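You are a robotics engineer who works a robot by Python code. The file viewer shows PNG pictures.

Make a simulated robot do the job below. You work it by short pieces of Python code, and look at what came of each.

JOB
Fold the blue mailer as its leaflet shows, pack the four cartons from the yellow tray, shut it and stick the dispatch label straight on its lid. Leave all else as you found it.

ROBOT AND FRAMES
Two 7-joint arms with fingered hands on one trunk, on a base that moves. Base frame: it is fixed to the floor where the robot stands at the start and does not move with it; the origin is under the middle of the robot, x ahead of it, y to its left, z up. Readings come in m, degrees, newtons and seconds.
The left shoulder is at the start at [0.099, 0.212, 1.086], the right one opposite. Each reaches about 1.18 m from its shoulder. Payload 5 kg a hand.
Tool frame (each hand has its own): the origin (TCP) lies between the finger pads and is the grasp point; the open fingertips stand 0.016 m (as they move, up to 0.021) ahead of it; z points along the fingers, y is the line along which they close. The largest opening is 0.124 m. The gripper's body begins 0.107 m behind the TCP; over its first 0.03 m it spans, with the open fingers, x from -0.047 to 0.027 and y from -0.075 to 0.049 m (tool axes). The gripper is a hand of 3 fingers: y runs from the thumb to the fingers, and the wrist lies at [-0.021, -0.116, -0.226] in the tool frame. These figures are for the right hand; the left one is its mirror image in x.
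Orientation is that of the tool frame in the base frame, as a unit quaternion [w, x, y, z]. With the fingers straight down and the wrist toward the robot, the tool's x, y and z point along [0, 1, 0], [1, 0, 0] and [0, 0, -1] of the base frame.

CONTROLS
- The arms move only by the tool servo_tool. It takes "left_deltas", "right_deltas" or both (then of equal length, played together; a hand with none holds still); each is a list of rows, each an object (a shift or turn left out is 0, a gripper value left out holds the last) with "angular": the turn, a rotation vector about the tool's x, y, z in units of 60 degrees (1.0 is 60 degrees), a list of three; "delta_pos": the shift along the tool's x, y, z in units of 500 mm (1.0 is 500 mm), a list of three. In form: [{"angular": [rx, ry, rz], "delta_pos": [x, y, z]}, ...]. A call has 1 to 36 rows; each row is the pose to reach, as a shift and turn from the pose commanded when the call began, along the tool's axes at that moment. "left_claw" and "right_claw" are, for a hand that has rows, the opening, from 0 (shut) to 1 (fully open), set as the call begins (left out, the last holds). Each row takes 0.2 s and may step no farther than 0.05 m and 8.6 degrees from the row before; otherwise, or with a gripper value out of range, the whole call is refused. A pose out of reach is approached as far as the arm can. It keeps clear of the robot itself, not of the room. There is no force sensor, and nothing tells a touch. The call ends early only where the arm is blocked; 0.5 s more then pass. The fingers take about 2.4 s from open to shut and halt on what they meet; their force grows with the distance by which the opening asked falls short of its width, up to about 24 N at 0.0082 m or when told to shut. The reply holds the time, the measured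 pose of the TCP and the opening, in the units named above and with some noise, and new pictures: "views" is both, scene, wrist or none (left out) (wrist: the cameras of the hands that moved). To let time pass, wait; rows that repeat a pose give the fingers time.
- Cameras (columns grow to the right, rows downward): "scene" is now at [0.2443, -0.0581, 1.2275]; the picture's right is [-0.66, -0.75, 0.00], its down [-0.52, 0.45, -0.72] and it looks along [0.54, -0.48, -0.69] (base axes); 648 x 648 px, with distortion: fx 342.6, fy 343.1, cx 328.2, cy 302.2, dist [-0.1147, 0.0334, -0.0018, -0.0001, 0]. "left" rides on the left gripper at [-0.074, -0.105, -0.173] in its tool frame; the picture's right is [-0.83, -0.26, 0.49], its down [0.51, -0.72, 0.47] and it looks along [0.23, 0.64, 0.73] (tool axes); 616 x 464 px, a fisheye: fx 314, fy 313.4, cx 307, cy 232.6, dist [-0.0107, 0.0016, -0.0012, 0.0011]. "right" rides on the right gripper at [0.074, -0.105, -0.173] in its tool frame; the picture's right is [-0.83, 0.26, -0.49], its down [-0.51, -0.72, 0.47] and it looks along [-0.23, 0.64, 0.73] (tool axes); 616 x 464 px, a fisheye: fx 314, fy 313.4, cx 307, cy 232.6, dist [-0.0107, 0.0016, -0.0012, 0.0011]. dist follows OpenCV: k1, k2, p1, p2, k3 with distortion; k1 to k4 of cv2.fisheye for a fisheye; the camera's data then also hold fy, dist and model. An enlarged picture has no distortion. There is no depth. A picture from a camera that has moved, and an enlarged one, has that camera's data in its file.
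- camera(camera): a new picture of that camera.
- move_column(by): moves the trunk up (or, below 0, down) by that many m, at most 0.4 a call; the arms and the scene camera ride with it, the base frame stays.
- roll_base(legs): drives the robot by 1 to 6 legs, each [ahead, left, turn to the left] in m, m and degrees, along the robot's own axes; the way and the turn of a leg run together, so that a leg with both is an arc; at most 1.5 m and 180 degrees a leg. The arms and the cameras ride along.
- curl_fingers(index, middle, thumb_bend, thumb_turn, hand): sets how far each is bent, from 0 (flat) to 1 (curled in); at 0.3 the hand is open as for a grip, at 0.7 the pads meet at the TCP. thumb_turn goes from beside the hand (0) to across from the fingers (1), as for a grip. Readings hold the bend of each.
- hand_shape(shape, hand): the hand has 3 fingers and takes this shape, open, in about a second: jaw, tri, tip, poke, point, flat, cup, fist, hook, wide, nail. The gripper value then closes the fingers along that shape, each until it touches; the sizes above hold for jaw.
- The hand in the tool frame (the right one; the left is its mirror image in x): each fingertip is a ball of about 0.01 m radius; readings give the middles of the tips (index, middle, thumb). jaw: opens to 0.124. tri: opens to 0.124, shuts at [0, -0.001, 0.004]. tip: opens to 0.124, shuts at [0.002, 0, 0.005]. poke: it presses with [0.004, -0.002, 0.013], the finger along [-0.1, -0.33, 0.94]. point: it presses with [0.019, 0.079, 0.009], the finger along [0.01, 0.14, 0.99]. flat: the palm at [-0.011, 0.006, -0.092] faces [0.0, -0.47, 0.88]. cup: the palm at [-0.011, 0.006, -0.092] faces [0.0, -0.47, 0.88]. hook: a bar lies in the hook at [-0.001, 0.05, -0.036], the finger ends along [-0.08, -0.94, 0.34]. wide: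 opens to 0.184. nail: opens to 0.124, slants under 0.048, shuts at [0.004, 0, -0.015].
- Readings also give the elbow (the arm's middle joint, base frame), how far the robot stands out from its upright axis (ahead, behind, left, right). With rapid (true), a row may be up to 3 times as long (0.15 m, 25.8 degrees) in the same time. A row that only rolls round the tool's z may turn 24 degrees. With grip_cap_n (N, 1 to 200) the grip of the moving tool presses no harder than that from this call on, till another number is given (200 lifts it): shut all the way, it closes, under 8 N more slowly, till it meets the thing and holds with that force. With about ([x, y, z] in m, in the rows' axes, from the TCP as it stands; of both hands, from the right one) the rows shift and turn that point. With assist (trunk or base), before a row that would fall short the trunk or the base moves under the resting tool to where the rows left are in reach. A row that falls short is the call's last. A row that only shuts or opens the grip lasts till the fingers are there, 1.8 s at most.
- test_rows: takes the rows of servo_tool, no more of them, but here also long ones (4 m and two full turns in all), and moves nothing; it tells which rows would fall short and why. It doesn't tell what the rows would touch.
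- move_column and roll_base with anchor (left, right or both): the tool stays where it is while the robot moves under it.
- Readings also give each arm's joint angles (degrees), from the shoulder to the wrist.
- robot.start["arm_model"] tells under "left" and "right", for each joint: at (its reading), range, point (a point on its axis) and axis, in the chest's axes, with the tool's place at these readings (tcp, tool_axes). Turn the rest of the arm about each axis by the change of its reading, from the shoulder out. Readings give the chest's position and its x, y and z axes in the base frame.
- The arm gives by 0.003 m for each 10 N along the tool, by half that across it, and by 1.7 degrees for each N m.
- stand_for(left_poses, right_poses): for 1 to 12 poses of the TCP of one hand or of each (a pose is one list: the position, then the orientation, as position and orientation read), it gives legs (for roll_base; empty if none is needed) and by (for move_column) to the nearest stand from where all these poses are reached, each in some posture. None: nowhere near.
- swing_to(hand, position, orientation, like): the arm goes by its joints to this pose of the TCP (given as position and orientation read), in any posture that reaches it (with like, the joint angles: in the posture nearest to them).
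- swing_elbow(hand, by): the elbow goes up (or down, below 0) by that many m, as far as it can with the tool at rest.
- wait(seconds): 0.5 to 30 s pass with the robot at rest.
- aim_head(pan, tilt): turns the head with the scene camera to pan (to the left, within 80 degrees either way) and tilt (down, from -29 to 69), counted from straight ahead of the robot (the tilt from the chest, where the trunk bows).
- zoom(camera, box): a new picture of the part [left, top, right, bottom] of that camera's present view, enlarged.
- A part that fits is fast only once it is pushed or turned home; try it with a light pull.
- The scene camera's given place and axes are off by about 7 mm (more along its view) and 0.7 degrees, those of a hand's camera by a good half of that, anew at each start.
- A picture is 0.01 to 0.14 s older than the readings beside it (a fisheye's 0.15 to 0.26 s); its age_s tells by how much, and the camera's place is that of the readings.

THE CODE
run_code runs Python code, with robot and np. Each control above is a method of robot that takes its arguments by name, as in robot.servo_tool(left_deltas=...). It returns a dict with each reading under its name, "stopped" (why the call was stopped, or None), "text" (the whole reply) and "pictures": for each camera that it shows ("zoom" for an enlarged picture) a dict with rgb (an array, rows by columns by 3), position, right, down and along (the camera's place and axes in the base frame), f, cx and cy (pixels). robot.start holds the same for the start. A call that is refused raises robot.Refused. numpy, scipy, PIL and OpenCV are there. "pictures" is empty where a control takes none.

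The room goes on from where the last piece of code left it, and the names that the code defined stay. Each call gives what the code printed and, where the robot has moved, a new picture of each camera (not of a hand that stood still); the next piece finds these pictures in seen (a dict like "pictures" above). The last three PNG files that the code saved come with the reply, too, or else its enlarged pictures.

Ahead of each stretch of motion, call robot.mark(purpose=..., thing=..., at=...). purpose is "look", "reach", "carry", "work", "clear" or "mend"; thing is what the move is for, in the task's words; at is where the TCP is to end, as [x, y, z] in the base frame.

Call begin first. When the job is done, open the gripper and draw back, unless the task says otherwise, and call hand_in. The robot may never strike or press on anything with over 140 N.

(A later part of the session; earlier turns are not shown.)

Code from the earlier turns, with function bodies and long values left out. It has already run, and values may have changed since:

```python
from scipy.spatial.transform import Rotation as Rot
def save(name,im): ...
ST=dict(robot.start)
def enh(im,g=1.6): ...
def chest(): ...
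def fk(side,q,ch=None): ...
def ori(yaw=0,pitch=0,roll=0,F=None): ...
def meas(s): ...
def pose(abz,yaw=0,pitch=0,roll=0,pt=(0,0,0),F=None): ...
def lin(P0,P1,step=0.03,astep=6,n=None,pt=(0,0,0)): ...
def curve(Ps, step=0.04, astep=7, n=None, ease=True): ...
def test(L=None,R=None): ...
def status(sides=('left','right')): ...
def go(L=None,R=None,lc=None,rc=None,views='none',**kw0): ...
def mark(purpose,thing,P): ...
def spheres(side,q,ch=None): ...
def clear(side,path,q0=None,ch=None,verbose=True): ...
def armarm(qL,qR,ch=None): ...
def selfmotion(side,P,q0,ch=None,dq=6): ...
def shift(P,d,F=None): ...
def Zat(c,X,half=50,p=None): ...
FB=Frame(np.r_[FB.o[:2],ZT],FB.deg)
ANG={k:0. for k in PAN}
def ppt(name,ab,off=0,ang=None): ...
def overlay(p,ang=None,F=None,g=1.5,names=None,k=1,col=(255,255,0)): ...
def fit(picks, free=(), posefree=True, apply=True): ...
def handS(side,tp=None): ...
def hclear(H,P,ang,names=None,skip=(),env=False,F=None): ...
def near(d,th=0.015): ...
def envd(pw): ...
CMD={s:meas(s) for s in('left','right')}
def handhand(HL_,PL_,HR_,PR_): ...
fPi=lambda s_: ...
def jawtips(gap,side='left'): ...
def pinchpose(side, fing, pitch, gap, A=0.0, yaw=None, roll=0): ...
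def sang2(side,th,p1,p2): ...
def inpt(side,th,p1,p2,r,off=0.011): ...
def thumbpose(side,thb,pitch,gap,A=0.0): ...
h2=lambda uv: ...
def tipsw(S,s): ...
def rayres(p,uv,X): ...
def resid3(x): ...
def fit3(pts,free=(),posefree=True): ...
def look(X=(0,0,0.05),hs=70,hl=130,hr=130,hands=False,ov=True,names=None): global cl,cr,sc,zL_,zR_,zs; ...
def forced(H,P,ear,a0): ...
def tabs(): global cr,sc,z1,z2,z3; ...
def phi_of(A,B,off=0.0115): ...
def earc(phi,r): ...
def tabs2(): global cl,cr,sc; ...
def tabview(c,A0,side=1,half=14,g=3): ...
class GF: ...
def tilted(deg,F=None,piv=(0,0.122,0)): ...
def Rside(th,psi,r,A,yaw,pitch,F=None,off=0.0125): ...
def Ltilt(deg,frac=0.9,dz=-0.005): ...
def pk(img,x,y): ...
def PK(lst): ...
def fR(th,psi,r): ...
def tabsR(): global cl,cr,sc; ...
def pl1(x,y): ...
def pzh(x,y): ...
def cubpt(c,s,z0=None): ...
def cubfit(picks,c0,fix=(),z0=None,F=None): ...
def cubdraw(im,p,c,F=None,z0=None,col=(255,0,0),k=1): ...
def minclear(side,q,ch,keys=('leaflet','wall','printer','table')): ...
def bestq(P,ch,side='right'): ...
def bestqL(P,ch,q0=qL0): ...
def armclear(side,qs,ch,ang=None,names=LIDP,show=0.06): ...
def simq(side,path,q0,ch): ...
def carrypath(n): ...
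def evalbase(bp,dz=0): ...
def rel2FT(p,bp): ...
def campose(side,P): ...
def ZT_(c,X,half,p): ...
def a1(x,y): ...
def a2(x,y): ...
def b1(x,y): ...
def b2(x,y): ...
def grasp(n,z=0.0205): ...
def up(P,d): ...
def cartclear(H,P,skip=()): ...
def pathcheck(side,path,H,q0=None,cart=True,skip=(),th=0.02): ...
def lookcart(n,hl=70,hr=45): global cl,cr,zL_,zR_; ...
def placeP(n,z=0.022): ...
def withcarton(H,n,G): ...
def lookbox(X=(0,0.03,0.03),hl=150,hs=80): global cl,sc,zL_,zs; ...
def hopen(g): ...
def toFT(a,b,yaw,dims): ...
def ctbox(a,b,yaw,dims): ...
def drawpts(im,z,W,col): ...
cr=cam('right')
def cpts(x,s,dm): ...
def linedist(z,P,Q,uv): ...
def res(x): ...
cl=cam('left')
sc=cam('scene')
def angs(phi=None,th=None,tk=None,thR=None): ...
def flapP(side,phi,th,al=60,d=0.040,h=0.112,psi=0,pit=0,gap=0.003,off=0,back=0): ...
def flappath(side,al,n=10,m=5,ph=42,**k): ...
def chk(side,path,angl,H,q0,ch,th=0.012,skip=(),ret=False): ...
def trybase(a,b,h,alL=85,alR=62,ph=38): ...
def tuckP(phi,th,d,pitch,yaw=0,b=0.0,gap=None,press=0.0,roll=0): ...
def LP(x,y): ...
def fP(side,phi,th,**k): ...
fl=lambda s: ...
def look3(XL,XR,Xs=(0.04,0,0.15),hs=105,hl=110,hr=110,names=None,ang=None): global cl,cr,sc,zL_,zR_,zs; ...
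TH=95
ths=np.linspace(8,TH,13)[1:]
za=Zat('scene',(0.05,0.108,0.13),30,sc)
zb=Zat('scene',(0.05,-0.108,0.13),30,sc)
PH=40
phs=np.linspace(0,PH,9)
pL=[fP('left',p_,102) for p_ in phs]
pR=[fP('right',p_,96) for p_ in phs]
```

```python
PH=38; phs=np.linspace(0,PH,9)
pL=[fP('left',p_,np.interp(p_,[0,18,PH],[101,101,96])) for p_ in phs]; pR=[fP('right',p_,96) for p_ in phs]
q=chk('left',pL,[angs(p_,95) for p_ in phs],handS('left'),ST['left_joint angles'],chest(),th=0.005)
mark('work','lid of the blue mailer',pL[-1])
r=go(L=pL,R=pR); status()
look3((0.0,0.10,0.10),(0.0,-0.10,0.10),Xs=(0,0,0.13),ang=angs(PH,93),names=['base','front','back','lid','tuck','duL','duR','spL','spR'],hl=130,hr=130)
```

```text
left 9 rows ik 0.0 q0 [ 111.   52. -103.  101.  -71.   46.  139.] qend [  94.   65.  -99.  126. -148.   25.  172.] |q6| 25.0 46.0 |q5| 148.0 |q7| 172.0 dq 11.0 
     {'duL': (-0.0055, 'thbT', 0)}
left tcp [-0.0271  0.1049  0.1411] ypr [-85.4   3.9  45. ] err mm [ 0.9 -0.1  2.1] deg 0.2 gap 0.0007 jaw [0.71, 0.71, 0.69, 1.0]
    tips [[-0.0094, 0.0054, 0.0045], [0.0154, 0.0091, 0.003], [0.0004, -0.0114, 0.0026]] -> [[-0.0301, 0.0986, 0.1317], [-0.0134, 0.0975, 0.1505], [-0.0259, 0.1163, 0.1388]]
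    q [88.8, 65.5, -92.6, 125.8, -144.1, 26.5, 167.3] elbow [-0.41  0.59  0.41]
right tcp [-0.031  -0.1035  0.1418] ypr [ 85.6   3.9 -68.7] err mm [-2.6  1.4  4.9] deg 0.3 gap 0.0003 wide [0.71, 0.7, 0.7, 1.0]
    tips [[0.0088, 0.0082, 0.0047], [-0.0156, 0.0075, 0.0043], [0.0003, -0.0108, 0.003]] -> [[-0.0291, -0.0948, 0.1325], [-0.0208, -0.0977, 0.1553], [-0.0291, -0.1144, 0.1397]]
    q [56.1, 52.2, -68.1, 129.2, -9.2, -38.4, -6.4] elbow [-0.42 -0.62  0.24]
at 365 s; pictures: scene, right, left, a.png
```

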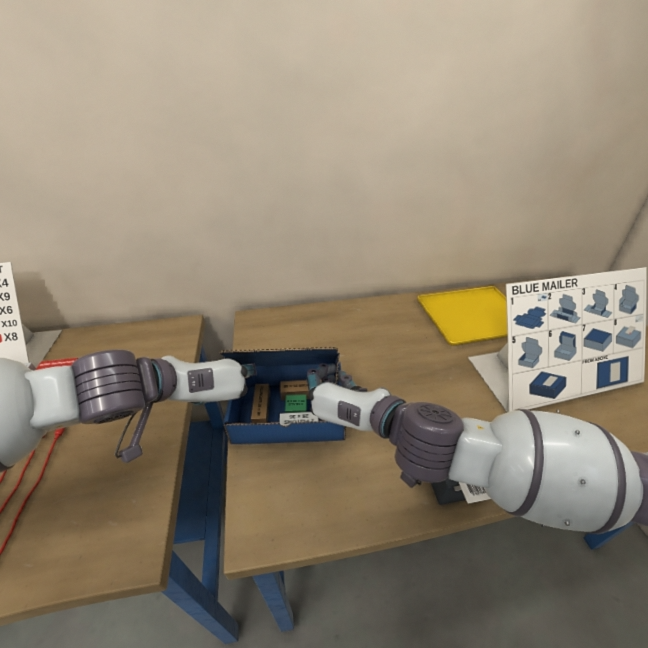

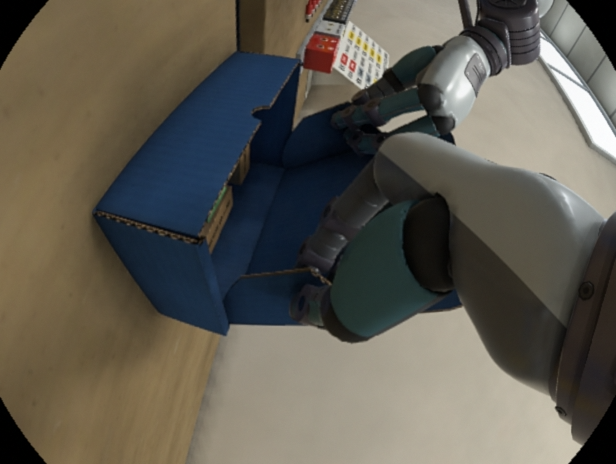

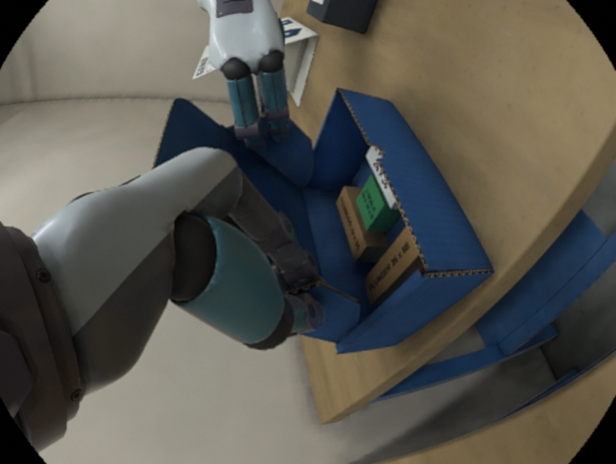

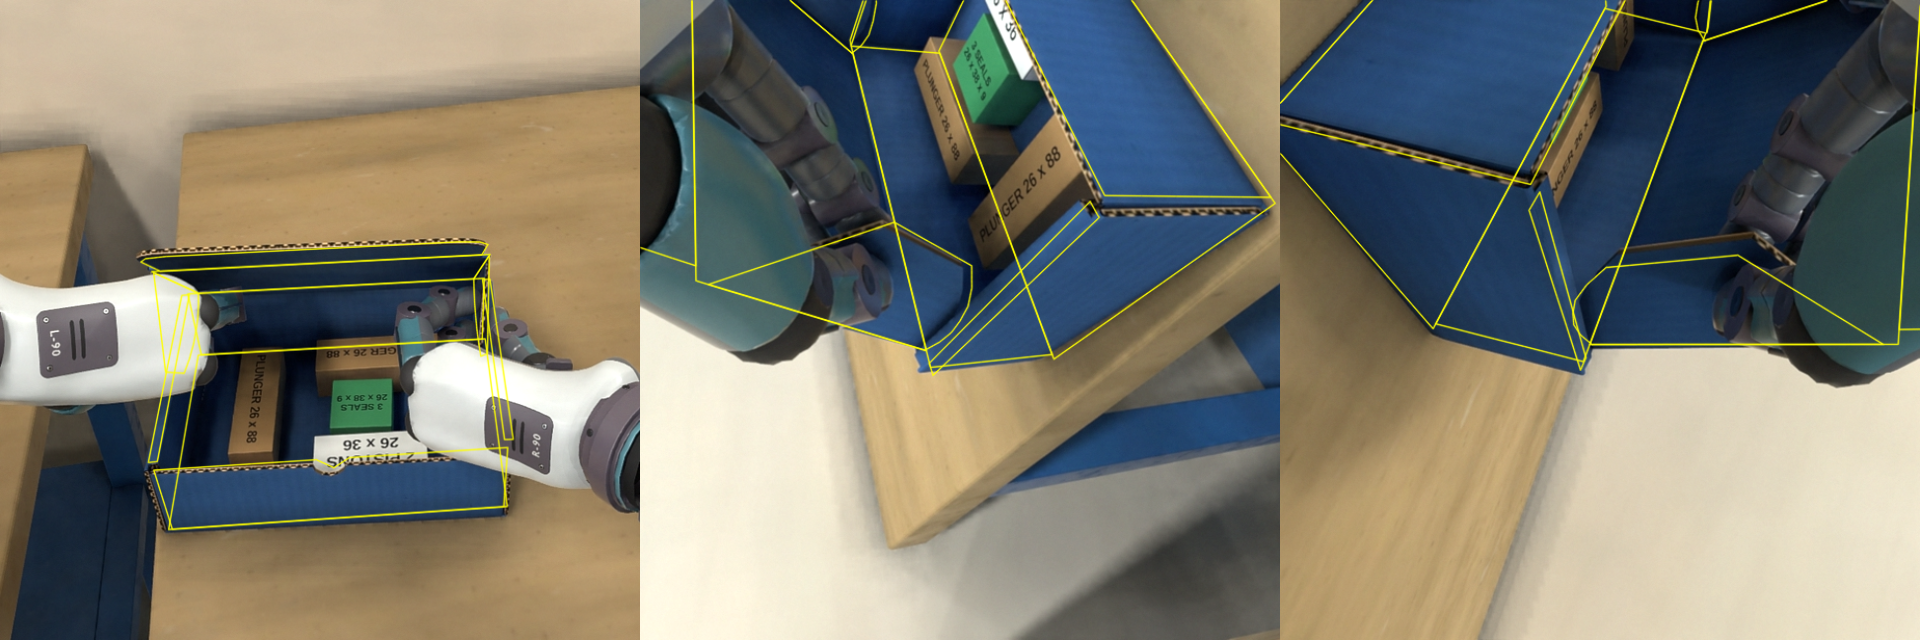

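```python
za=Zat('left',(0.05,0.108,0.085),45,cl); zb=Zat('right',(0.05,-0.108,0.085),45,cr)
zc=Zat('right',(0.04,0.108,0.085),35,cr); zd=Zat('left',(0.04,-0.108,0.085),35,cl)
save('a.png',np.hstack([enh(z['rgb'],2.0) for z in(za,zb)])); save('b.png',np.hstack([enh(z['rgb'],2.0) for z in(zc,zd)]))
print(clear('right',[meas('right')]) and None)
```

```text
right ikerr 0.0000 qend [ 56.  52. -68. 129.  -9. -39.  -7.] {'printer': (np.float64(0.074), 'cam', 0)}
None
at 365 s; pictures: a.png, b.png
```

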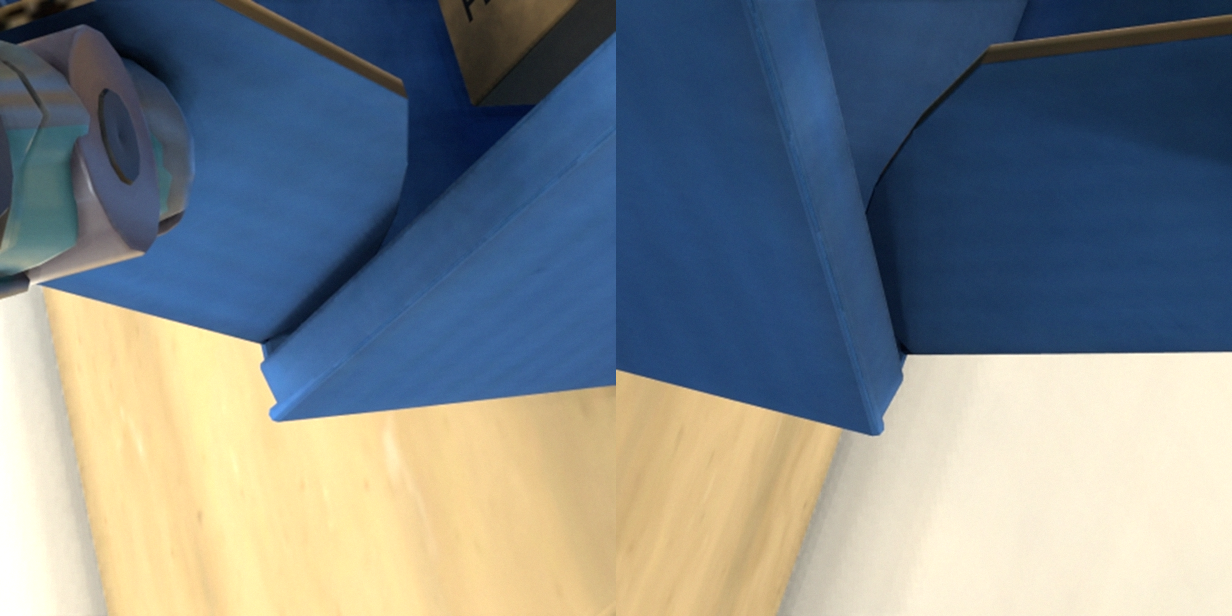

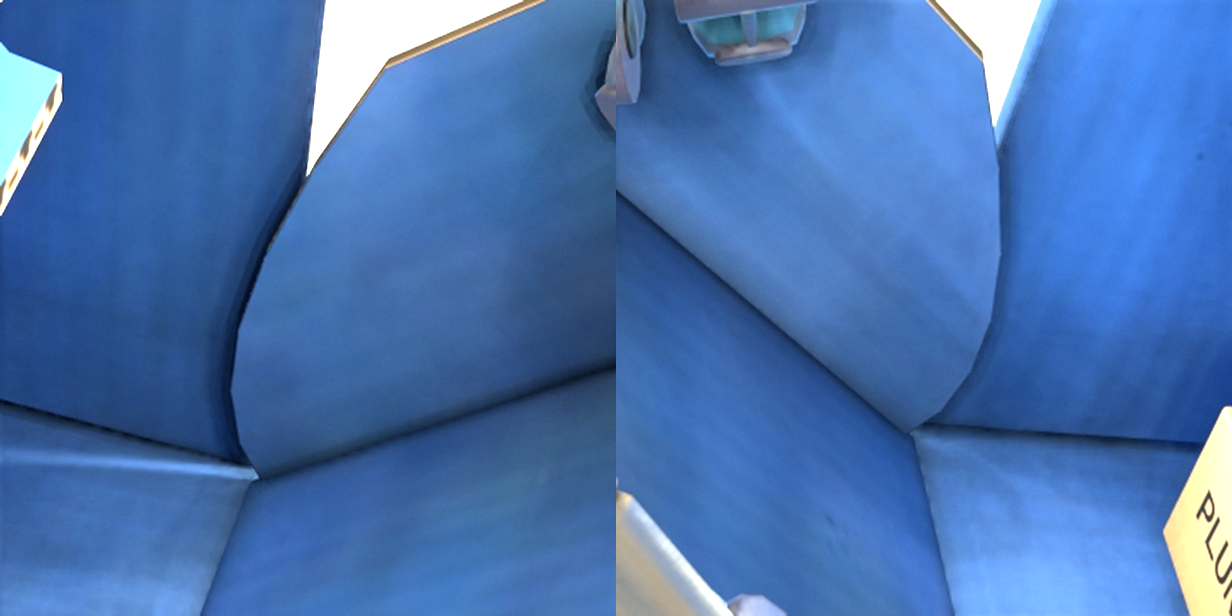

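```python
ANG.update(lid=37.0,duL=89.0,duR=89.0)
GT=0.044; YT=20
def tuckP(phi,th,d,pitch,yaw=None,b=0.0,gap=None,press=0.0):
    tp=jawtips(gap or GT,'right')[2]; R=FB.R@Rot.from_euler('y',-pitch,degrees=True).as_matrix()@FB.R.T@ori(YT if yaw is None else yaw)
    return (FB.w(ppt('tuck',(0.307+d,b),-(0.0125-press),angs(phi,89,th)))-R@tp,R)
TK=[(37,0,0.056,8),(39,20,0.053,10),(42,40,0.049,14),(46,60,0.045,19),(51,80,0.041,25),(57,98,0.037,30),(62,109,0.035,33),(66,110,0.034,31),(71,108,0.033,29)]
Hr=handS('right',jawtips(GT,'right')); ch=chest()
for k in TK:
    P=tuckP(*k); an=angs(k[0],89,k[1]); d1=hclear(Hr,P,an,names=['lid','tuck','front'],skip=('thbT',),env=True); print(k,near(d1,0.02))
def bk(P,d): return (P[0]-P[1][:,2]*d,P[1])
hovR=tuckP(34,0,0.056,8,press=-0.022)
pR=curve([CMD['right'],bk(CMD['right'],0.045),pose([-0.125,-0.115,0.225],60,10,-35),pose([-0.085,-0.04,0.30],30,10,-6),hovR],step=0.04,astep=7.5)
GB=0.10; tB=jawtips(GB,'left')
BS=pose([0.0945,0.0,0.042],-90-3.5,0,-8,pt=(tB[0]+tB[2])/2); print(FB.l(tB@BS[1].T+BS[0]).round(4))
hovL=shift(BS,(0.018,0,0.02))
pL=curve([CMD['left'],bk(CMD['left'],0.045),pose([-0.06,0.185,0.185],-88,2,36),pose([0.04,0.205,0.16],-92,0,14),pose([0.125,0.11,0.11],-94,0,-4),hovL],step=0.04,astep=7,n=len(pR))
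for lid in(30,38):
    an=angs(lid,89,0)
    qL=chk('left',pL,an,lambda i:handS('left',jawtips(0.03 if i<6 else GB,'left')),ST['left_joint angles'],ch,th=0.02)
    qR=chk('right',pR,an,handS('right',jawtips(0.035,'right')),ST['right_joint angles'],ch,th=0.02)
print(armclear('left',qL,ch,show=0.04),armclear('right',qR,ch,show=0.04)); armarm(qL,qR,ch)
pT2=curve([hovR]+[tuckP(*k) for k in TK],step=0.02,astep=5)
qR2=chk('right',pT2,ANG,Hr,qR[-1],ch,th=-1); qL2=chk('left',[BS],ANG,handS('left',tB),qL[-1],ch,th=0.02); armarm(qL2,qR2,ch)
print(min(handhand(handS('left',tB),BS,Hr,P) for P in pT2))
```

```text
(37, 0, 0.056, 8) {'tuck': (0.003, 'thb2')}
(39, 20, 0.053, 10) {'tuck': (0.0061, 'thb2')}
(42, 40, 0.049, 14) {'tuck': (0.0084, 'thb2')}
(46, 60, 0.045, 19) {'lid': (0.0077, 'idxT'), 'tuck': (0.0077, 'idxT')}
(51, 80, 0.041, 25) {'lid': (0.002, 'idxT'), 'tuck': (0.004, 'idxT')}
(57, 98, 0.037, 30) {'lid': (0.0013, 'idxT'), 'tuck': (0.009, 'thb2')}
(62, 109, 0.035, 33) {'lid': (0.0015, 'idxT'), 'tuck': (0.0078, 'thb2')}
(66, 110, 0.034, 31) {'lid': (-0.0009, 'idxT'), 'tuck': (0.0069, 'thb2')}
(71, 108, 0.033, 29) {'lid': (-0.0045, 'idxT'), 'tuck': (0.0062, 'thb2'), 'front': (0.0132, 'thb2')}
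[[ 0.0868 -0.0599  0.0421]
 [ 0.11   -0.0618  0.0386]
 [ 0.1022  0.0599  0.0419]]
left 17 rows ik 0.0001 q0 [  89.   67.  -92.  130. -144.   29.  168.] qend [  99.   25. -101.   60.  -50.   64.  110.] |q6| 26.0 67.0 |q5| 144.0 |q7| 168.0 dq 19.0 
     {'back': (0.0157, 'idxT', 16), 'lid': (0.0056, 'mid1', 6), 'tuck': (0.0104, 'mid1', 6), 'duL': (0.0057, 'mid1', 6)}
right 17 rows ik 0.0055 q0 [ 55.  53. -68. 133. -10. -41.  -6.] qend [ 77.  23. -54. 115.  33. -94.  45.] |q6| 41.0 97.0 |q5| 39.0 |q7| 45.0 dq 7.0 
     {'tuck': (-0.0011, 'thbT', 15), 'duR': (0.0136, 'thbT', 0)}
left 17 rows ik 0.0001 q0 [  89.   67.  -92.  130. -144.   29.  168.] qend [  99.   25. -101.   60.  -50.   64.  110.] |q6| 26.0 67.0 |q5| 144.0 |q7| 168.0 dq 19.0 
     {'back': (0.0157, 'idxT', 16), 'lid': (0.0153, 'idx2', 6), 'tuck': (0.0157, 'mid2', 2), 'duL': (0.0073, 'thbT', 0)}
right 17 rows ik 0.0055 q0 [ 55.  53. -68. 133. -10. -41.  -6.] qend [ 77.  23. -54. 115.  33. -94.  45.] |q6| 41.0 97.0 |q5| 39.0 |q7| 45.0 dq 7.0 
     {'duR': (0.0104, 'thbT', 0)}
{'tuck': (0.02, 'back', 0)} {}
arm-arm (np.float64(0.084), 'arm0.13', 'back', 16)
right 12 rows ik 0.0002 q0 [ 76.  23. -54. 117.  32. -95.  46.] qend [ 59.  31. -71. 126.  -9. -79.  57.] |q6| 79.0 95.0 |q5| 32.0 |q7| 57.0 dq 8.0 
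     {}
left 1 rows ik 0.0 q0 [  98.   26. -102.   64.  -51.   61.  111.] qend [  98.   26. -102.   64.  -51.   61.  111.] |q6| 61.0 61.0 |q5| 51.0 |q7| 111.0 dq 0 
     {'back': (-0.0026, 'idxT', 0), 'lid': (0.0003, 'idx1', 0)}
arm-arm (np.float64(0.089), 'arm0.13', 'back', 0)
(0.065, 'cam', 'idx2')
at 365 s; pictures: none, as the robot has not moved
```

```python
BS=pose([0.0925,0.0,0.042],-86.2,0,-11,pt=(tB[0]+tB[2])/2); print(FB.l(tB@BS[1].T+BS[0]).round(4))
hovL=shift(BS,(0.014,0,0.008))
hovR=tuckP(30,0,0.056,8,press=-0.016)
pR=curve([CMD['right'],bk(CMD['right'],0.04),pose([-0.105,-0.12,0.215],68,8,-42),pose([-0.075,-0.06,0.295],40,10,-12),pose([-0.02,-0.01,0.30],24,8,-3),hovR],step=0.04,astep=7.5)
pL=curve([CMD['left'],bk(CMD['left'],0.045),pose([-0.062,0.20,0.185],-88,2,36),pose([0.04,0.225,0.16],-90,0,14),pose([0.13,0.12,0.11],-88,0,-6),hovL],step=0.04,astep=7,n=len(pR))
for lid in(28,38):
    an=angs(lid,89,0)
    qL=chk('left',pL,an,lambda i:handS('left',jawtips(0.03 if i<3 else GB,'left')),ST['left_joint angles'],ch,th=0.02)
    qR=chk('right',pR,an,handS('right',jawtips(0.035 if 0 else GT,'right')),ST['right_joint angles'],ch,th=0.02)
print(qR[:,3].max()); print(armclear('left',qL,ch,show=0.04),armclear('right',qR,ch,show=0.04)); armarm(qL,qR,ch)
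qL2=chk('left',[BS],ANG,handS('left',tB),qL[-1],ch,th=0.02)
r=test(L=pL,R=pR)
```

```text
[[ 0.0925 -0.0604  0.0423]
 [ 0.1155 -0.0594  0.0376]
 [ 0.0925  0.0604  0.0417]]
left 16 rows ik 0.0002 q0 [  90.   67.  -92.  130. -144.   29.  168.] qend [  99.   26. -102.   62.  -49.   60.  117.] |q6| 26.0 65.0 |q5| 144.0 |q7| 168.0 dq 21.0 
     {'back': (0.0158, 'thbT', 15), 'lid': (0.0196, 'thb2', 15), 'duL': (0.0094, 'thbT', 0)}
right 16 rows ik 0.0 q0 [ 55.  53. -68. 133. -10. -41.  -6.] qend [ 77.  22. -53. 114.  33. -94.  44.] |q6| 41.0 96.0 |q5| 41.0 |q7| 44.0 dq 8.0 
     {'tuck': (0.002, 'thbT', 14), 'duR': (0.0199, 'thbT', 0)}
left 16 rows ik 0.0002 q0 [  90.   67.  -92.  130. -144.   29.  168.] qend [  99.   26. -102.   62.  -49.   60.  117.] |q6| 26.0 65.0 |q5| 144.0 |q7| 168.0 dq 21.0 
     {'back': (0.0158, 'thbT', 15), 'lid': (0.0168, 'mid2', 0), 'tuck': (0.0162, 'mid1', 3), 'duL': (0.0093, 'thbT', 0)}
right 16 rows ik 0.0 q0 [ 55.  53. -68. 133. -10. -41.  -6.] qend [ 77.  22. -53. 114.  33. -94.  44.] |q6| 41.0 96.0 |q5| 41.0 |q7| 44.0 dq 8.0 
     {'tuck': (0.0036, 'midT', 7), 'duR': (0.0144, 'thbT', 0)}
142.49055472975627
{'tuck': (0.021, 'back', 0)} {}
arm-arm (np.float64(0.092), 'arm0.13', 'back', 15)
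left 1 rows ik 0.0 q0 [  99.   27. -103.   65.  -50.   58.  118.] qend [  99.   27. -103.   65.  -50.   58.  118.] |q6| 58.0 58.0 |q5| 50.0 |q7| 118.0 dq 0 
     {'back': (0.0016, 'thbT', 0), 'lid': (0.007, 'thb2', 0)}
every row is in reach
left fingertips at the last pose, as now bent (base frame): [[0.976, -0.252, 0.9], [0.998, -0.262, 0.898], [0.989, -0.238, 0.901]]
right fingertips at the last pose, as now bent (base frame): [[0.915, -0.202, 1.126], [0.916, -0.227, 1.127], [0.896, -0.211, 1.125]]
at 365 s; pictures: scene
```

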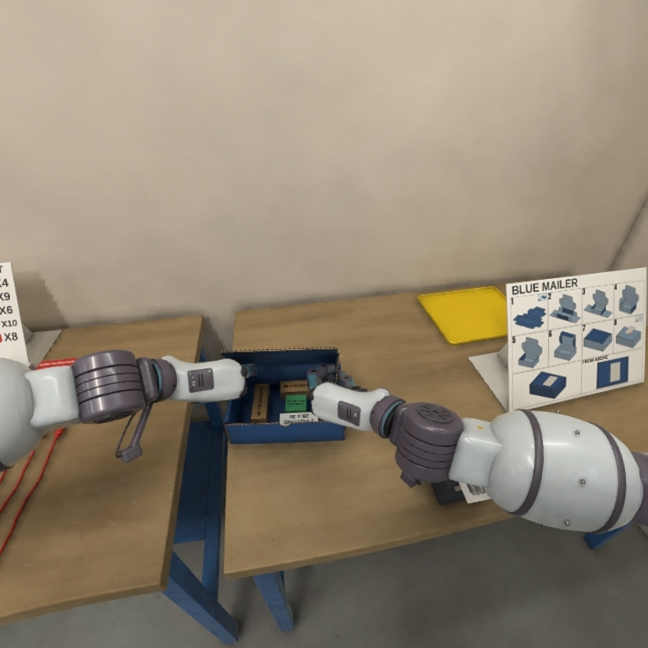

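```python
mark('clear','dust flaps of the blue mailer',bk(CMD['left'],0.045))
r=go(L=[CMD['left']],R=[CMD['right']],lc=0.028/0.124,rc=0.028/0.184,grip_cap_n=200)
r=go(L=lin(CMD['left'],bk(CMD['left'],0.045),n=2),R=lin(CMD['right'],bk(CMD['right'],0.04),n=2))
status()
look3((0.0,0.08,0.11),(0.0,-0.08,0.11),Xs=(0,0,0.13),names=['base','front','back','lid','tuck','duL','duR','spL','spR'],hl=150,hr=150)
```

```text
left tcp [-0.0587  0.1049  0.1724] ypr [-85.2   3.6  44.8] err mm [1.1 0.3 1.5] deg 0.2 gap 0.0292 jaw [0.61, 0.61, 0.6, 1.0]
    tips [[-0.0094, 0.0245, 0.0051], [0.0157, 0.0243, 0.0041], [-0.0003, -0.0254, 0.0031]] -> [[-0.0597, 0.0796, 0.1637], [-0.0427, 0.0824, 0.1821], [-0.0588, 0.1301, 0.1684]]
    q [82.2, 68.4, -82.6, 131.6, -140.1, 31.8, 163.3] elbow [-0.44  0.6   0.4 ]
right tcp [-0.066  -0.1025  0.1524] ypr [ 85.5   3.7 -68.8] err mm [-0.4  0.3  1. ] deg 0.2 gap 0.025 wide [0.61, 0.61, 0.62, 1.0]
    tips [[0.0084, 0.0231, 0.0046], [-0.0162, 0.0224, 0.0047], [-0.0004, -0.0251, 0.0031]] -> [[-0.0629, -0.079, 0.1444], [-0.0541, -0.0818, 0.1672], [-0.0649, -0.1276, 0.15]]
    q [54.3, 53.4, -68.1, 134.3, -10.4, -42.4, -6.6] elbow [-0.43 -0.62  0.24]
at 368 s; pictures: scene, right, left, a.png
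```

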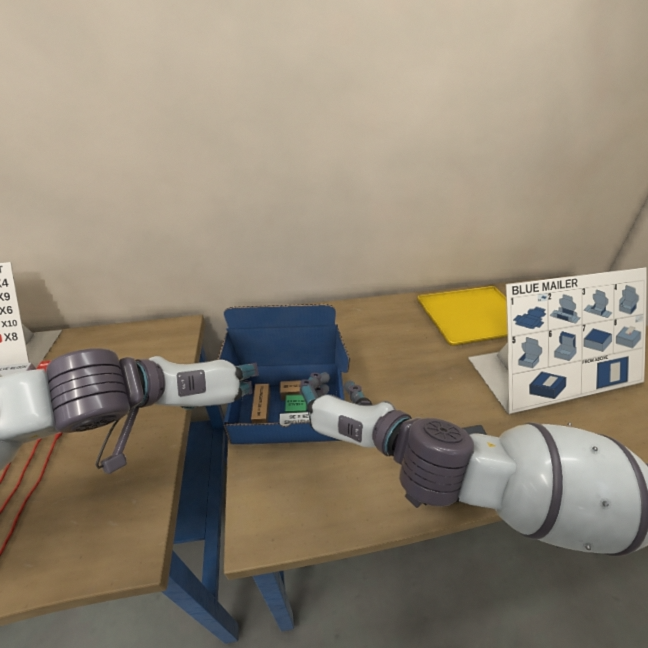

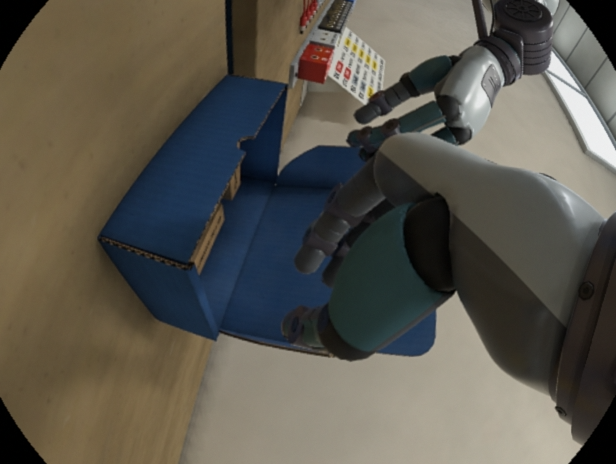

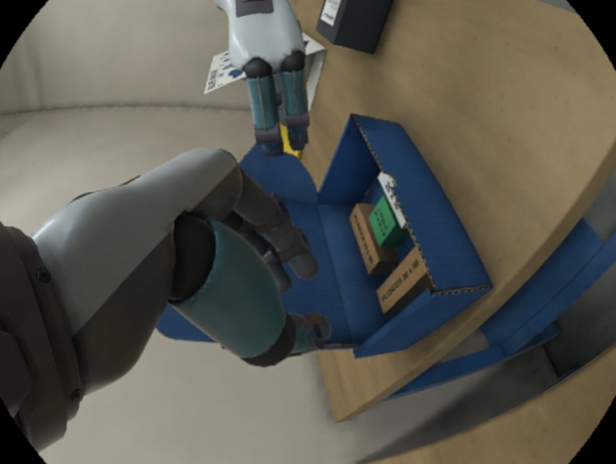

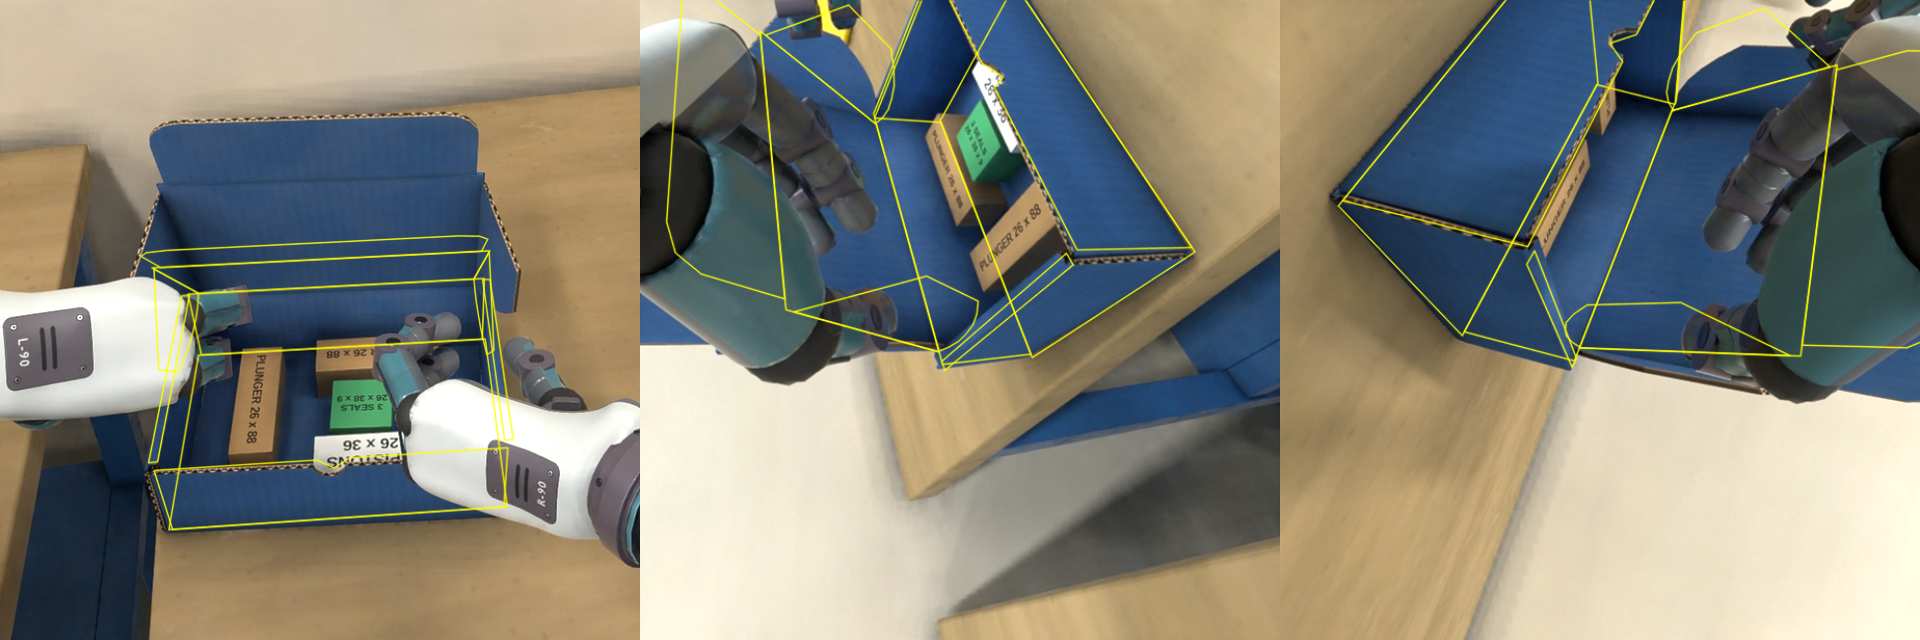

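```python
look3((0.05,-0.06,0.15),(0.05,0.0,0.15),Xs=(0.03,0,0.16),names=['base','front','back','lid','tuck','duL','duR','spL','spR'],hs=90,hl=130,hr=150,ang=angs(15,65,0))
```

```text
at 368 s; pictures: a.png
```

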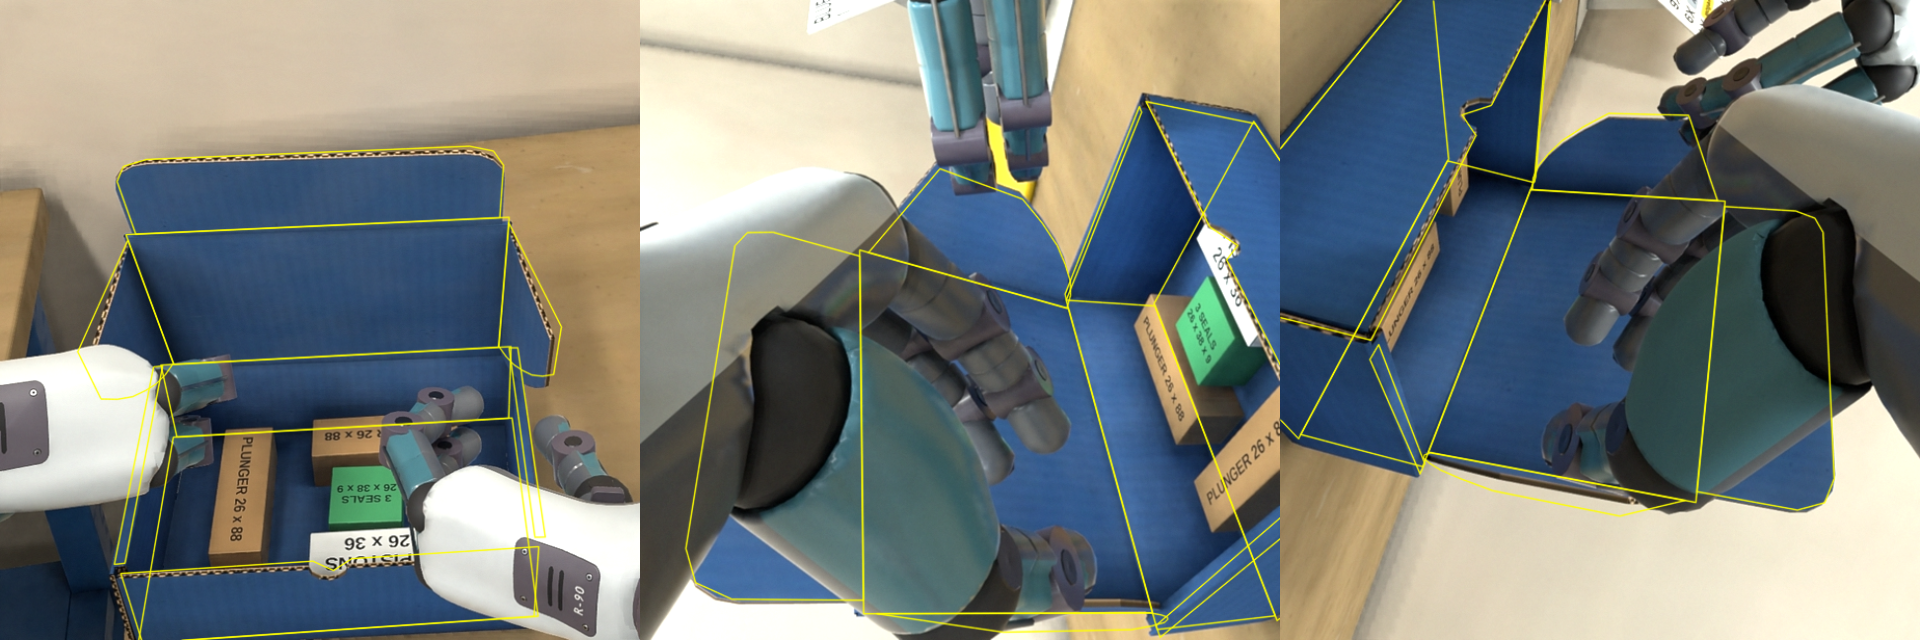

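```python
ANG.update(lid=15.0,duL=70.0,duR=70.0)
picks=PK([('lid',(0.307,0.1095),0,128,238),('lid',(0.307,-0.1095),0,510,221),('duR',(0.2765,-0.172),0,551,341),('duR',(0.2185,-0.172),0,546,385),
 ('tuck',(0.375,0.085),0,142,163),('tuck',(0.375,-0.085),0,473,151),('front',(-0.1525,0.118),0,118,576),
 ('duR',(0.2765,-0.172),0,941,160),('front',(-0.1525,-0.118),0,1145,96),('lid',(0.1525,-0.1095),0.0015,1067,303),
 ('duL',(0.2185,0.172),0,1610,115),('duL',(0.2765,0.172),0,1690,115),('lid',(0.1525,0.1095),0.0015,1533,188),('front',(-0.1525,-0.118),0,1372,338),('duL',(0.2765,0.172),0,92,352)])
s=fit(picks,free=('lid','tuck','duL','duR'),apply=True)
look3((0.05,-0.06,0.15),(0.05,0.0,0.15),Xs=(0.03,0,0.16),names=['base','front','back','lid','tuck','duL','duR','spL','spR'],hs=90,hl=130,hr=150)
```

```text
pose [-0.0238  0.1432 -6.5832] {'lid': 15.0, 'tuck': 0.9, 'duL': 71.4, 'duR': 71.5} res mm [1.2 0.7 2.6 0.9 2.5 1.  0.8 2.9 2.1 2.7 2.6 1.6 3.  1.9 3.1]
at 368 s; pictures: a.png
```

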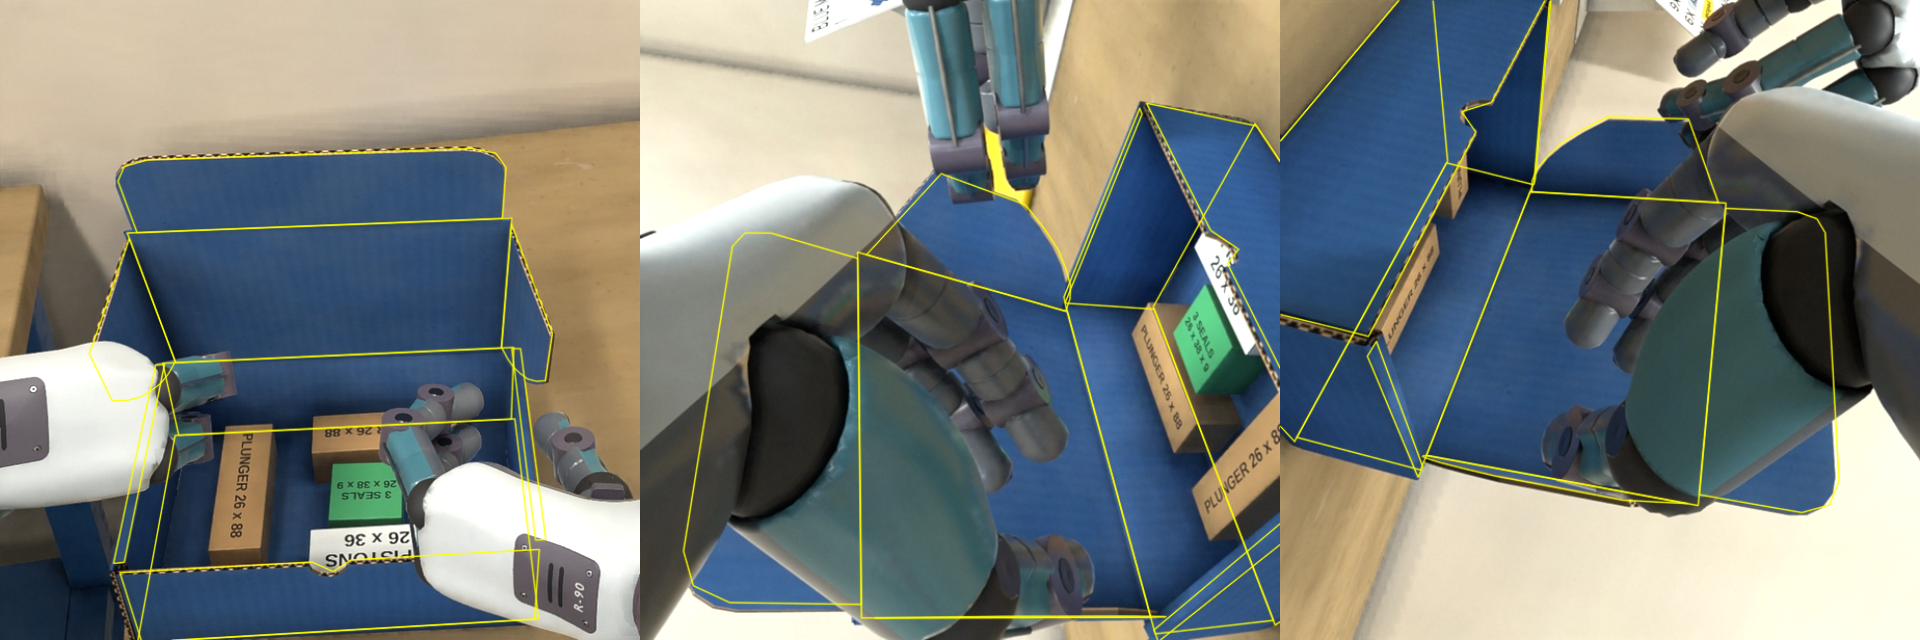

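```python
za=Zat('left',(0.068,0.112,0.08),22,cl); zb=Zat('right',(0.068,-0.112,0.08),22,cr)
zc=Zat('right',(0.066,0.11,0.08),20,cr); zd=Zat('left',(0.066,-0.11,0.08),20,cl)
save('a.png',np.hstack([enh(z['rgb'],2.0) for z in(za,zb)])); save('b.png',np.hstack([enh(z['rgb'],2.0) for z in(zc,zd)]))
ze=Zat('scene',(0.06,-0.115,0.09),22,sc); save('c.png',enh(ze['rgb'],1.8))
```

```text
at 368 s; pictures: a.png, b.png, c.png
```

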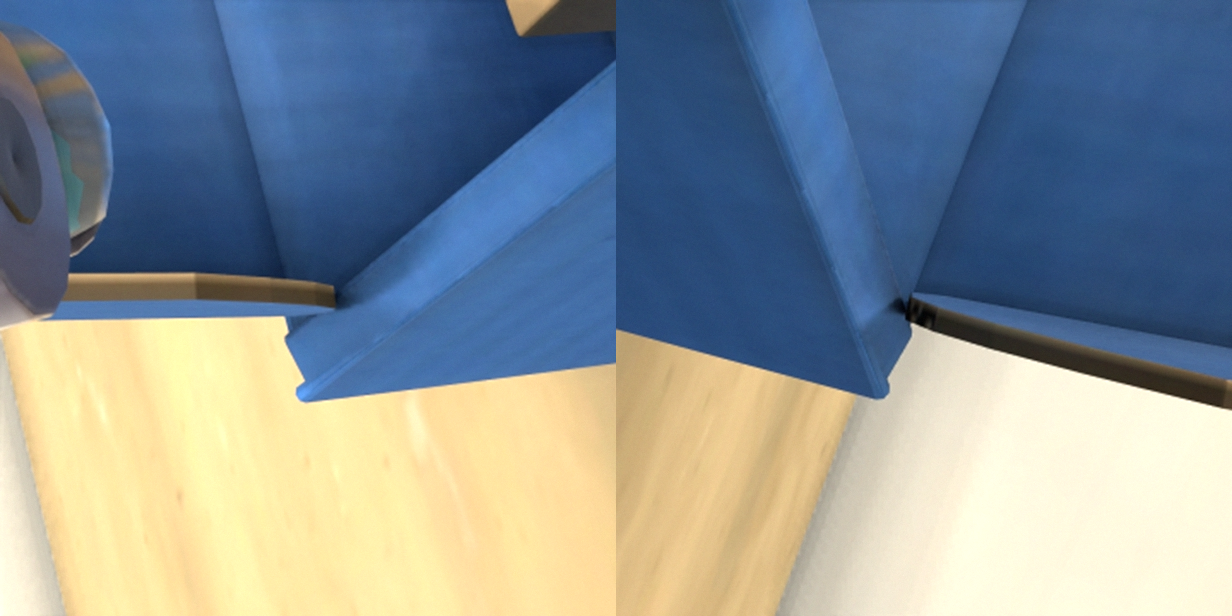

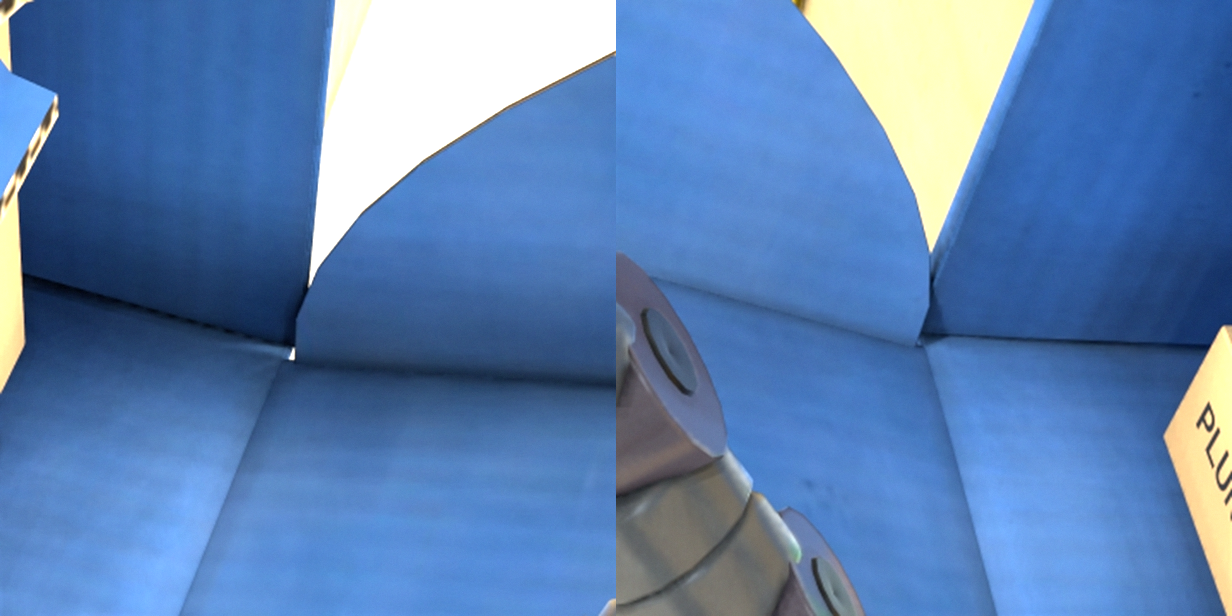

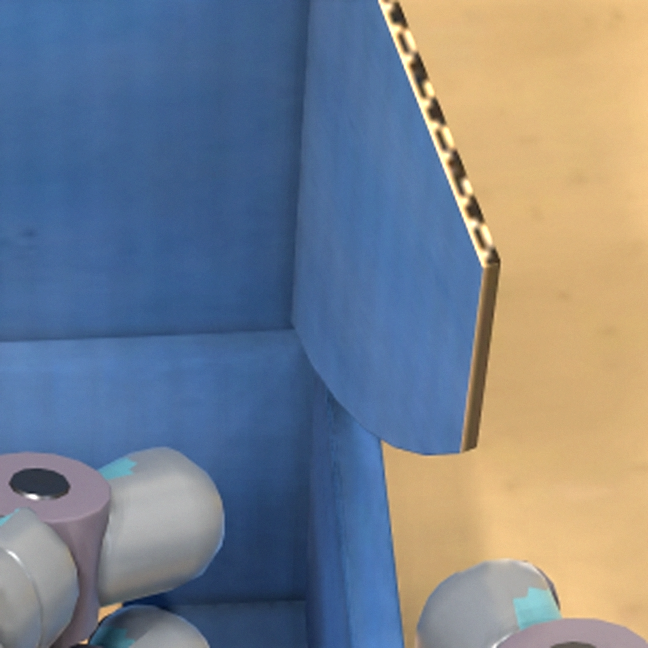

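```python
def RB(pitch,roll=0,yaw=0): return FB.R@Rot.from_euler('y',-pitch,degrees=True).as_matrix()@FB.R.T@ori(yaw,0,roll)
ptP=np.array([-0.002,0,0.0045])
def pinT(phi,th,pitch,roll=-35,d=0.046,b=-0.05):
    R=RB(pitch,roll); return (FB.w(ppt('tuck',(0.307+d,b),0,angs(phi,None,th)))-R@ptP,R)
ch=chest()
S0=pinT(15,1,21)
pR=curve([CMD['right'],pose([-0.065,-0.15,0.215],62,10,-55),pose([-0.005,-0.165,0.285],25,16,-42),pinT(15,1,21,d=0.062,b=-0.125),S0],step=0.04,astep=7.5)
BS=pose([0.0925,0.0,0.042],-86.2,0,-12,pt=(tB[0]+tB[2])/2); hovL=shift(BS,(0.010,0,0.003))
pL=curve([CMD['left'],pose([-0.055,0.17,0.185],-87,2,40),pose([-0.02,0.235,0.18],-89,1,28),pose([0.07,0.245,0.15],-90,0,10),pose([0.135,0.13,0.10],-88,0,-8),pose([0.12,0.03,0.06],-86,0,-12),hovL],step=0.04,astep=7,n=len(pR))
qL=chk('left',pL,ANG,lambda i:handS('left',jawtips(min(GB,0.03+0.012*i),'left')),ST['left_joint angles'],ch,th=0.025)
qR=chk('right',pR,ANG,handS('right',jawtips(0.04,'right')),ST['right_joint angles'],ch,th=0.025); print(qR[:,3].max())
print(armclear('left',qL,ch,show=0.04),armclear('right',qR,ch,show=0.04)); armarm(qL,qR,ch)
ths=np.linspace(1,88,13)[1:]; PIT=lambda t_:np.interp(t_,[0,20,55,88],[21,45,76,92])
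pF=[pinT(15,t_,PIT(t_)) for t_ in ths]
qF=chk('right',pF,[angs(15,None,t_) for t_ in ths],handS('right',jawtips(0.003,'right')),qR[-1],ch,th=0.04); print(armclear('right',qF,ch,show=0.05)); clear('right',pF,qR[-1]); armarm(qL[-1:],qF,ch)
print(min(handhand(handS('left',tB),hovL,Hr,P) for P in [S0]+pF))
```

```text
left 16 rows ik 0.0002 q0 [  86.   72.  -85.  131. -130.   29.  155.] qend [ 94.  26. -94.  62. -56.  64. 120.] |q6| 28.0 71.0 |q5| 130.0 |q7| 155.0 dq 17.0 
     {'back': (0.0117, 'thbT', 15), 'lid': (0.0129, 'cam', 15), 'tuck': (0.0114, 'cam', 15), 'duL': (0.0152, 'cam', 15)}
right 16 rows ik 0.0 q0 [ 54.  53. -66. 136.  -9. -47.  -4.] qend [  60.    3.  -49.  112.  -34. -115.   19.] |q6| 47.0 115.0 |q5| 34.0 |q7| 24.0 dq 16.0 
     {'tuck': (0.0169, 'thbT', 14)}
141.24305125246448
{'lid': (0.011, 'cam', 15), 'tuck': (0.009, 'cam', 15), 'duL': (0.013, 'cam', 15)} {'tuck': (0.026, 'back', 15), 'printer': (-0.025, 'arm0.44', 12)}
arm-arm (np.float64(0.08), 'arm0.21', 'cam', 15)
right 12 rows ik 0.0 q0 [  58.    6.  -54.  114.  -41. -111.   25.] qend [  53.   15.  -76.   97.  -93. -105.   76.] |q6| 101.0 111.0 |q5| 93.0 |q7| 76.0 dq 7.0 
     {'front': (0.0181, 'cam', 11), 'lid': (0.0279, 'idxT', 11), 'tuck': (-0.0015, 'idxT', 11), 'feL': (0.0197, 'cam', 11), 'outL': (0.019, 'cam', 11), 'spL': (0.0224, 'cam', 11), 'inL': (0.0226, 'cam', 11), 'table': (0.0276, 'wrist', 11)}
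{'tuck': (0.027, 'back', 0), 'table': (0.006, 'arm0.17', 11), 'printer': (-0.048, 'arm0.44', 1)}
right ikerr 0.0000 qend [  53.   15.  -76.   97.  -93. -105.   76.] {'table': (np.float64(0.006), 'arm0.17', 11), 'printer': (np.float64(-0.048), 'arm0.44', 1)}
arm-arm (np.float64(0.091), 'arm0.21', 'cam', 0)
(0.103, 'palm', 'thbT')
at 368 s; pictures: none, as the robot has not moved
```

```python
def elb(side,q,ch=None): return FB.l(fk(side,q,ch)[2][3])
def envmin(side,q,ch=None):
    best=(9,)
    for nm,c,r_ in spheres(side,q,ch):
        for k,d in envd(c).items():
            if d-r_<best[0]: best=(round(float(d-r_),3),k,nm)
    return best
print('shoulder',FB.l(fk('right',ST['right_joint angles'])[2][1]).round(2))
for nm,P,q0 in(('now',CMD['right'],ST['right_joint angles']),('S0',S0,qR[-1]),('end',pF[-1],qF[-1])):
    print(nm,'wrist',FB.l(P[0]+P[1]@np.array([-0.021,-0.116,-0.226])).round(2))
    for q in selfmotion('right',P,q0,ch,dq=20): print('   ',q.round(0),elb('right',q).round(2),envmin('right',q))
```

```text
shoulder [-0.62 -0.27  0.48]
now wrist [-0.27 -0.21  0.25]
    [  11.  -23.    4.  134.   32.  -72. -122.] [-0.64 -0.08  0.04] (0.083, 'printer', 'cam')
    [  10.  -10.   -3.  134.   32.  -65. -110.] [-0.65 -0.18  0.01] (0.083, 'printer', 'cam')
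    [ 12.   2.  -9. 134.  30. -58. -97.] [-0.63 -0.28 -0.  ] (0.076, 'printer', 'arm0.13')
    [ 14.  13. -15. 134.  27. -52. -84.] [-0.61 -0.37  0.01] (0.065, 'printer', 'arm0.17')
    [ 18.  23. -22. 134.  22. -47. -70.] [-0.59 -0.44  0.03] (0.06, 'printer', 'arm0.17')
    [ 22.  32. -29. 134.  15. -44. -56.] [-0.55 -0.5   0.07] (0.06, 'printer', 'arm0.17')
    [ 28.  39. -37. 134.   9. -42. -43.] [-0.52 -0.55  0.11] (0.064, 'printer', 'arm0.17')
    [ 35.  45. -46. 134.   2. -41. -30.] [-0.48 -0.59  0.15] (0.07, 'printer', 'arm0.17')
    [ 44.  50. -57. 134.  -5. -41. -18.] [-0.45 -0.61  0.19] (0.079, 'printer', 'arm0.17')
    [ 54.  53. -68. 134. -11. -42.  -6.] [-0.42 -0.63  0.24] (0.083, 'printer', 'cam')
    [ 65.  55. -80. 134. -16. -44.   4.] [-0.39 -0.64  0.28] (0.083, 'printer', 'cam')
    [ 76.  56. -93. 134. -20. -46.  13.] [-0.36 -0.64  0.32] (0.083, 'printer', 'cam')
    [  88.   54. -106.  134.  -24.  -49.   22.] [-0.33 -0.63  0.37] (0.083, 'printer', 'cam')
    [  99.   52. -118.  134.  -27.  -52.   31.] [-0.3  -0.62  0.42] (0.083, 'printer', 'cam')
    [ 109.   47. -131.  134.  -30.  -56.   40.] [-0.27 -0.59  0.47] (0.083, 'printer', 'cam')
    [ 118.   40. -142.  134.  -32.  -61.   51.] [-0.24 -0.55  0.52] (0.083, 'printer', 'cam')
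S0 wrist [-0.16  0.07  0.41]
    [ 40. -22. -27. 112. -61. -89.  -5.] [-0.43 -0.07  0.09] (0.05, 'table', 'arm0.44')
    [ 46. -12. -34. 112. -53. -99.   2.] [-0.38 -0.14  0.09] (0.014, 'table', 'arm0.44')
    [  53.   -4.  -42.  112.  -44. -108.   10.] [-0.33 -0.21  0.11] (0.014, 'table', 'arm0.44')
    [  60.    3.  -49.  112.  -34. -115.   19.] [-0.28 -0.26  0.14] (-0.018, 'printer', 'arm0.44')
end wrist [-0.2   0.07  0.09]
    [  13.  -23.  -20.   97. -153.  -54.  108.] [-0.62 -0.07  0.04] (-0.002, 'table', 'arm0.13')
    [  17.  -15.  -27.   97. -141.  -59.   99.] [-0.6  -0.13  0.02] (-0.009, 'table', 'arm0.13')
    [  22.   -7.  -35.   97. -129.  -66.   91.] [-0.56 -0.19  0.01] (-0.02, 'table', 'arm0.17')
    [  28.    1.  -44.   97. -119.  -75.   85.] [-0.51 -0.25  0.01] (-0.027, 'table', 'arm0.17')
    [  35.    7.  -54.   97. -109.  -85.   80.] [-0.46 -0.29  0.03] (-0.023, 'table', 'arm0.17')
    [  44.   12.  -65.   97. -101.  -95.   78.] [-0.4  -0.33  0.06] (-0.011, 'table', 'arm0.17')
    [  53.   15.  -76.   97.  -93. -105.   76.] [-0.34 -0.36  0.1 ] (-0.033, 'printer', 'arm0.36')
at 368 s; pictures: none, as the robot has not moved
```

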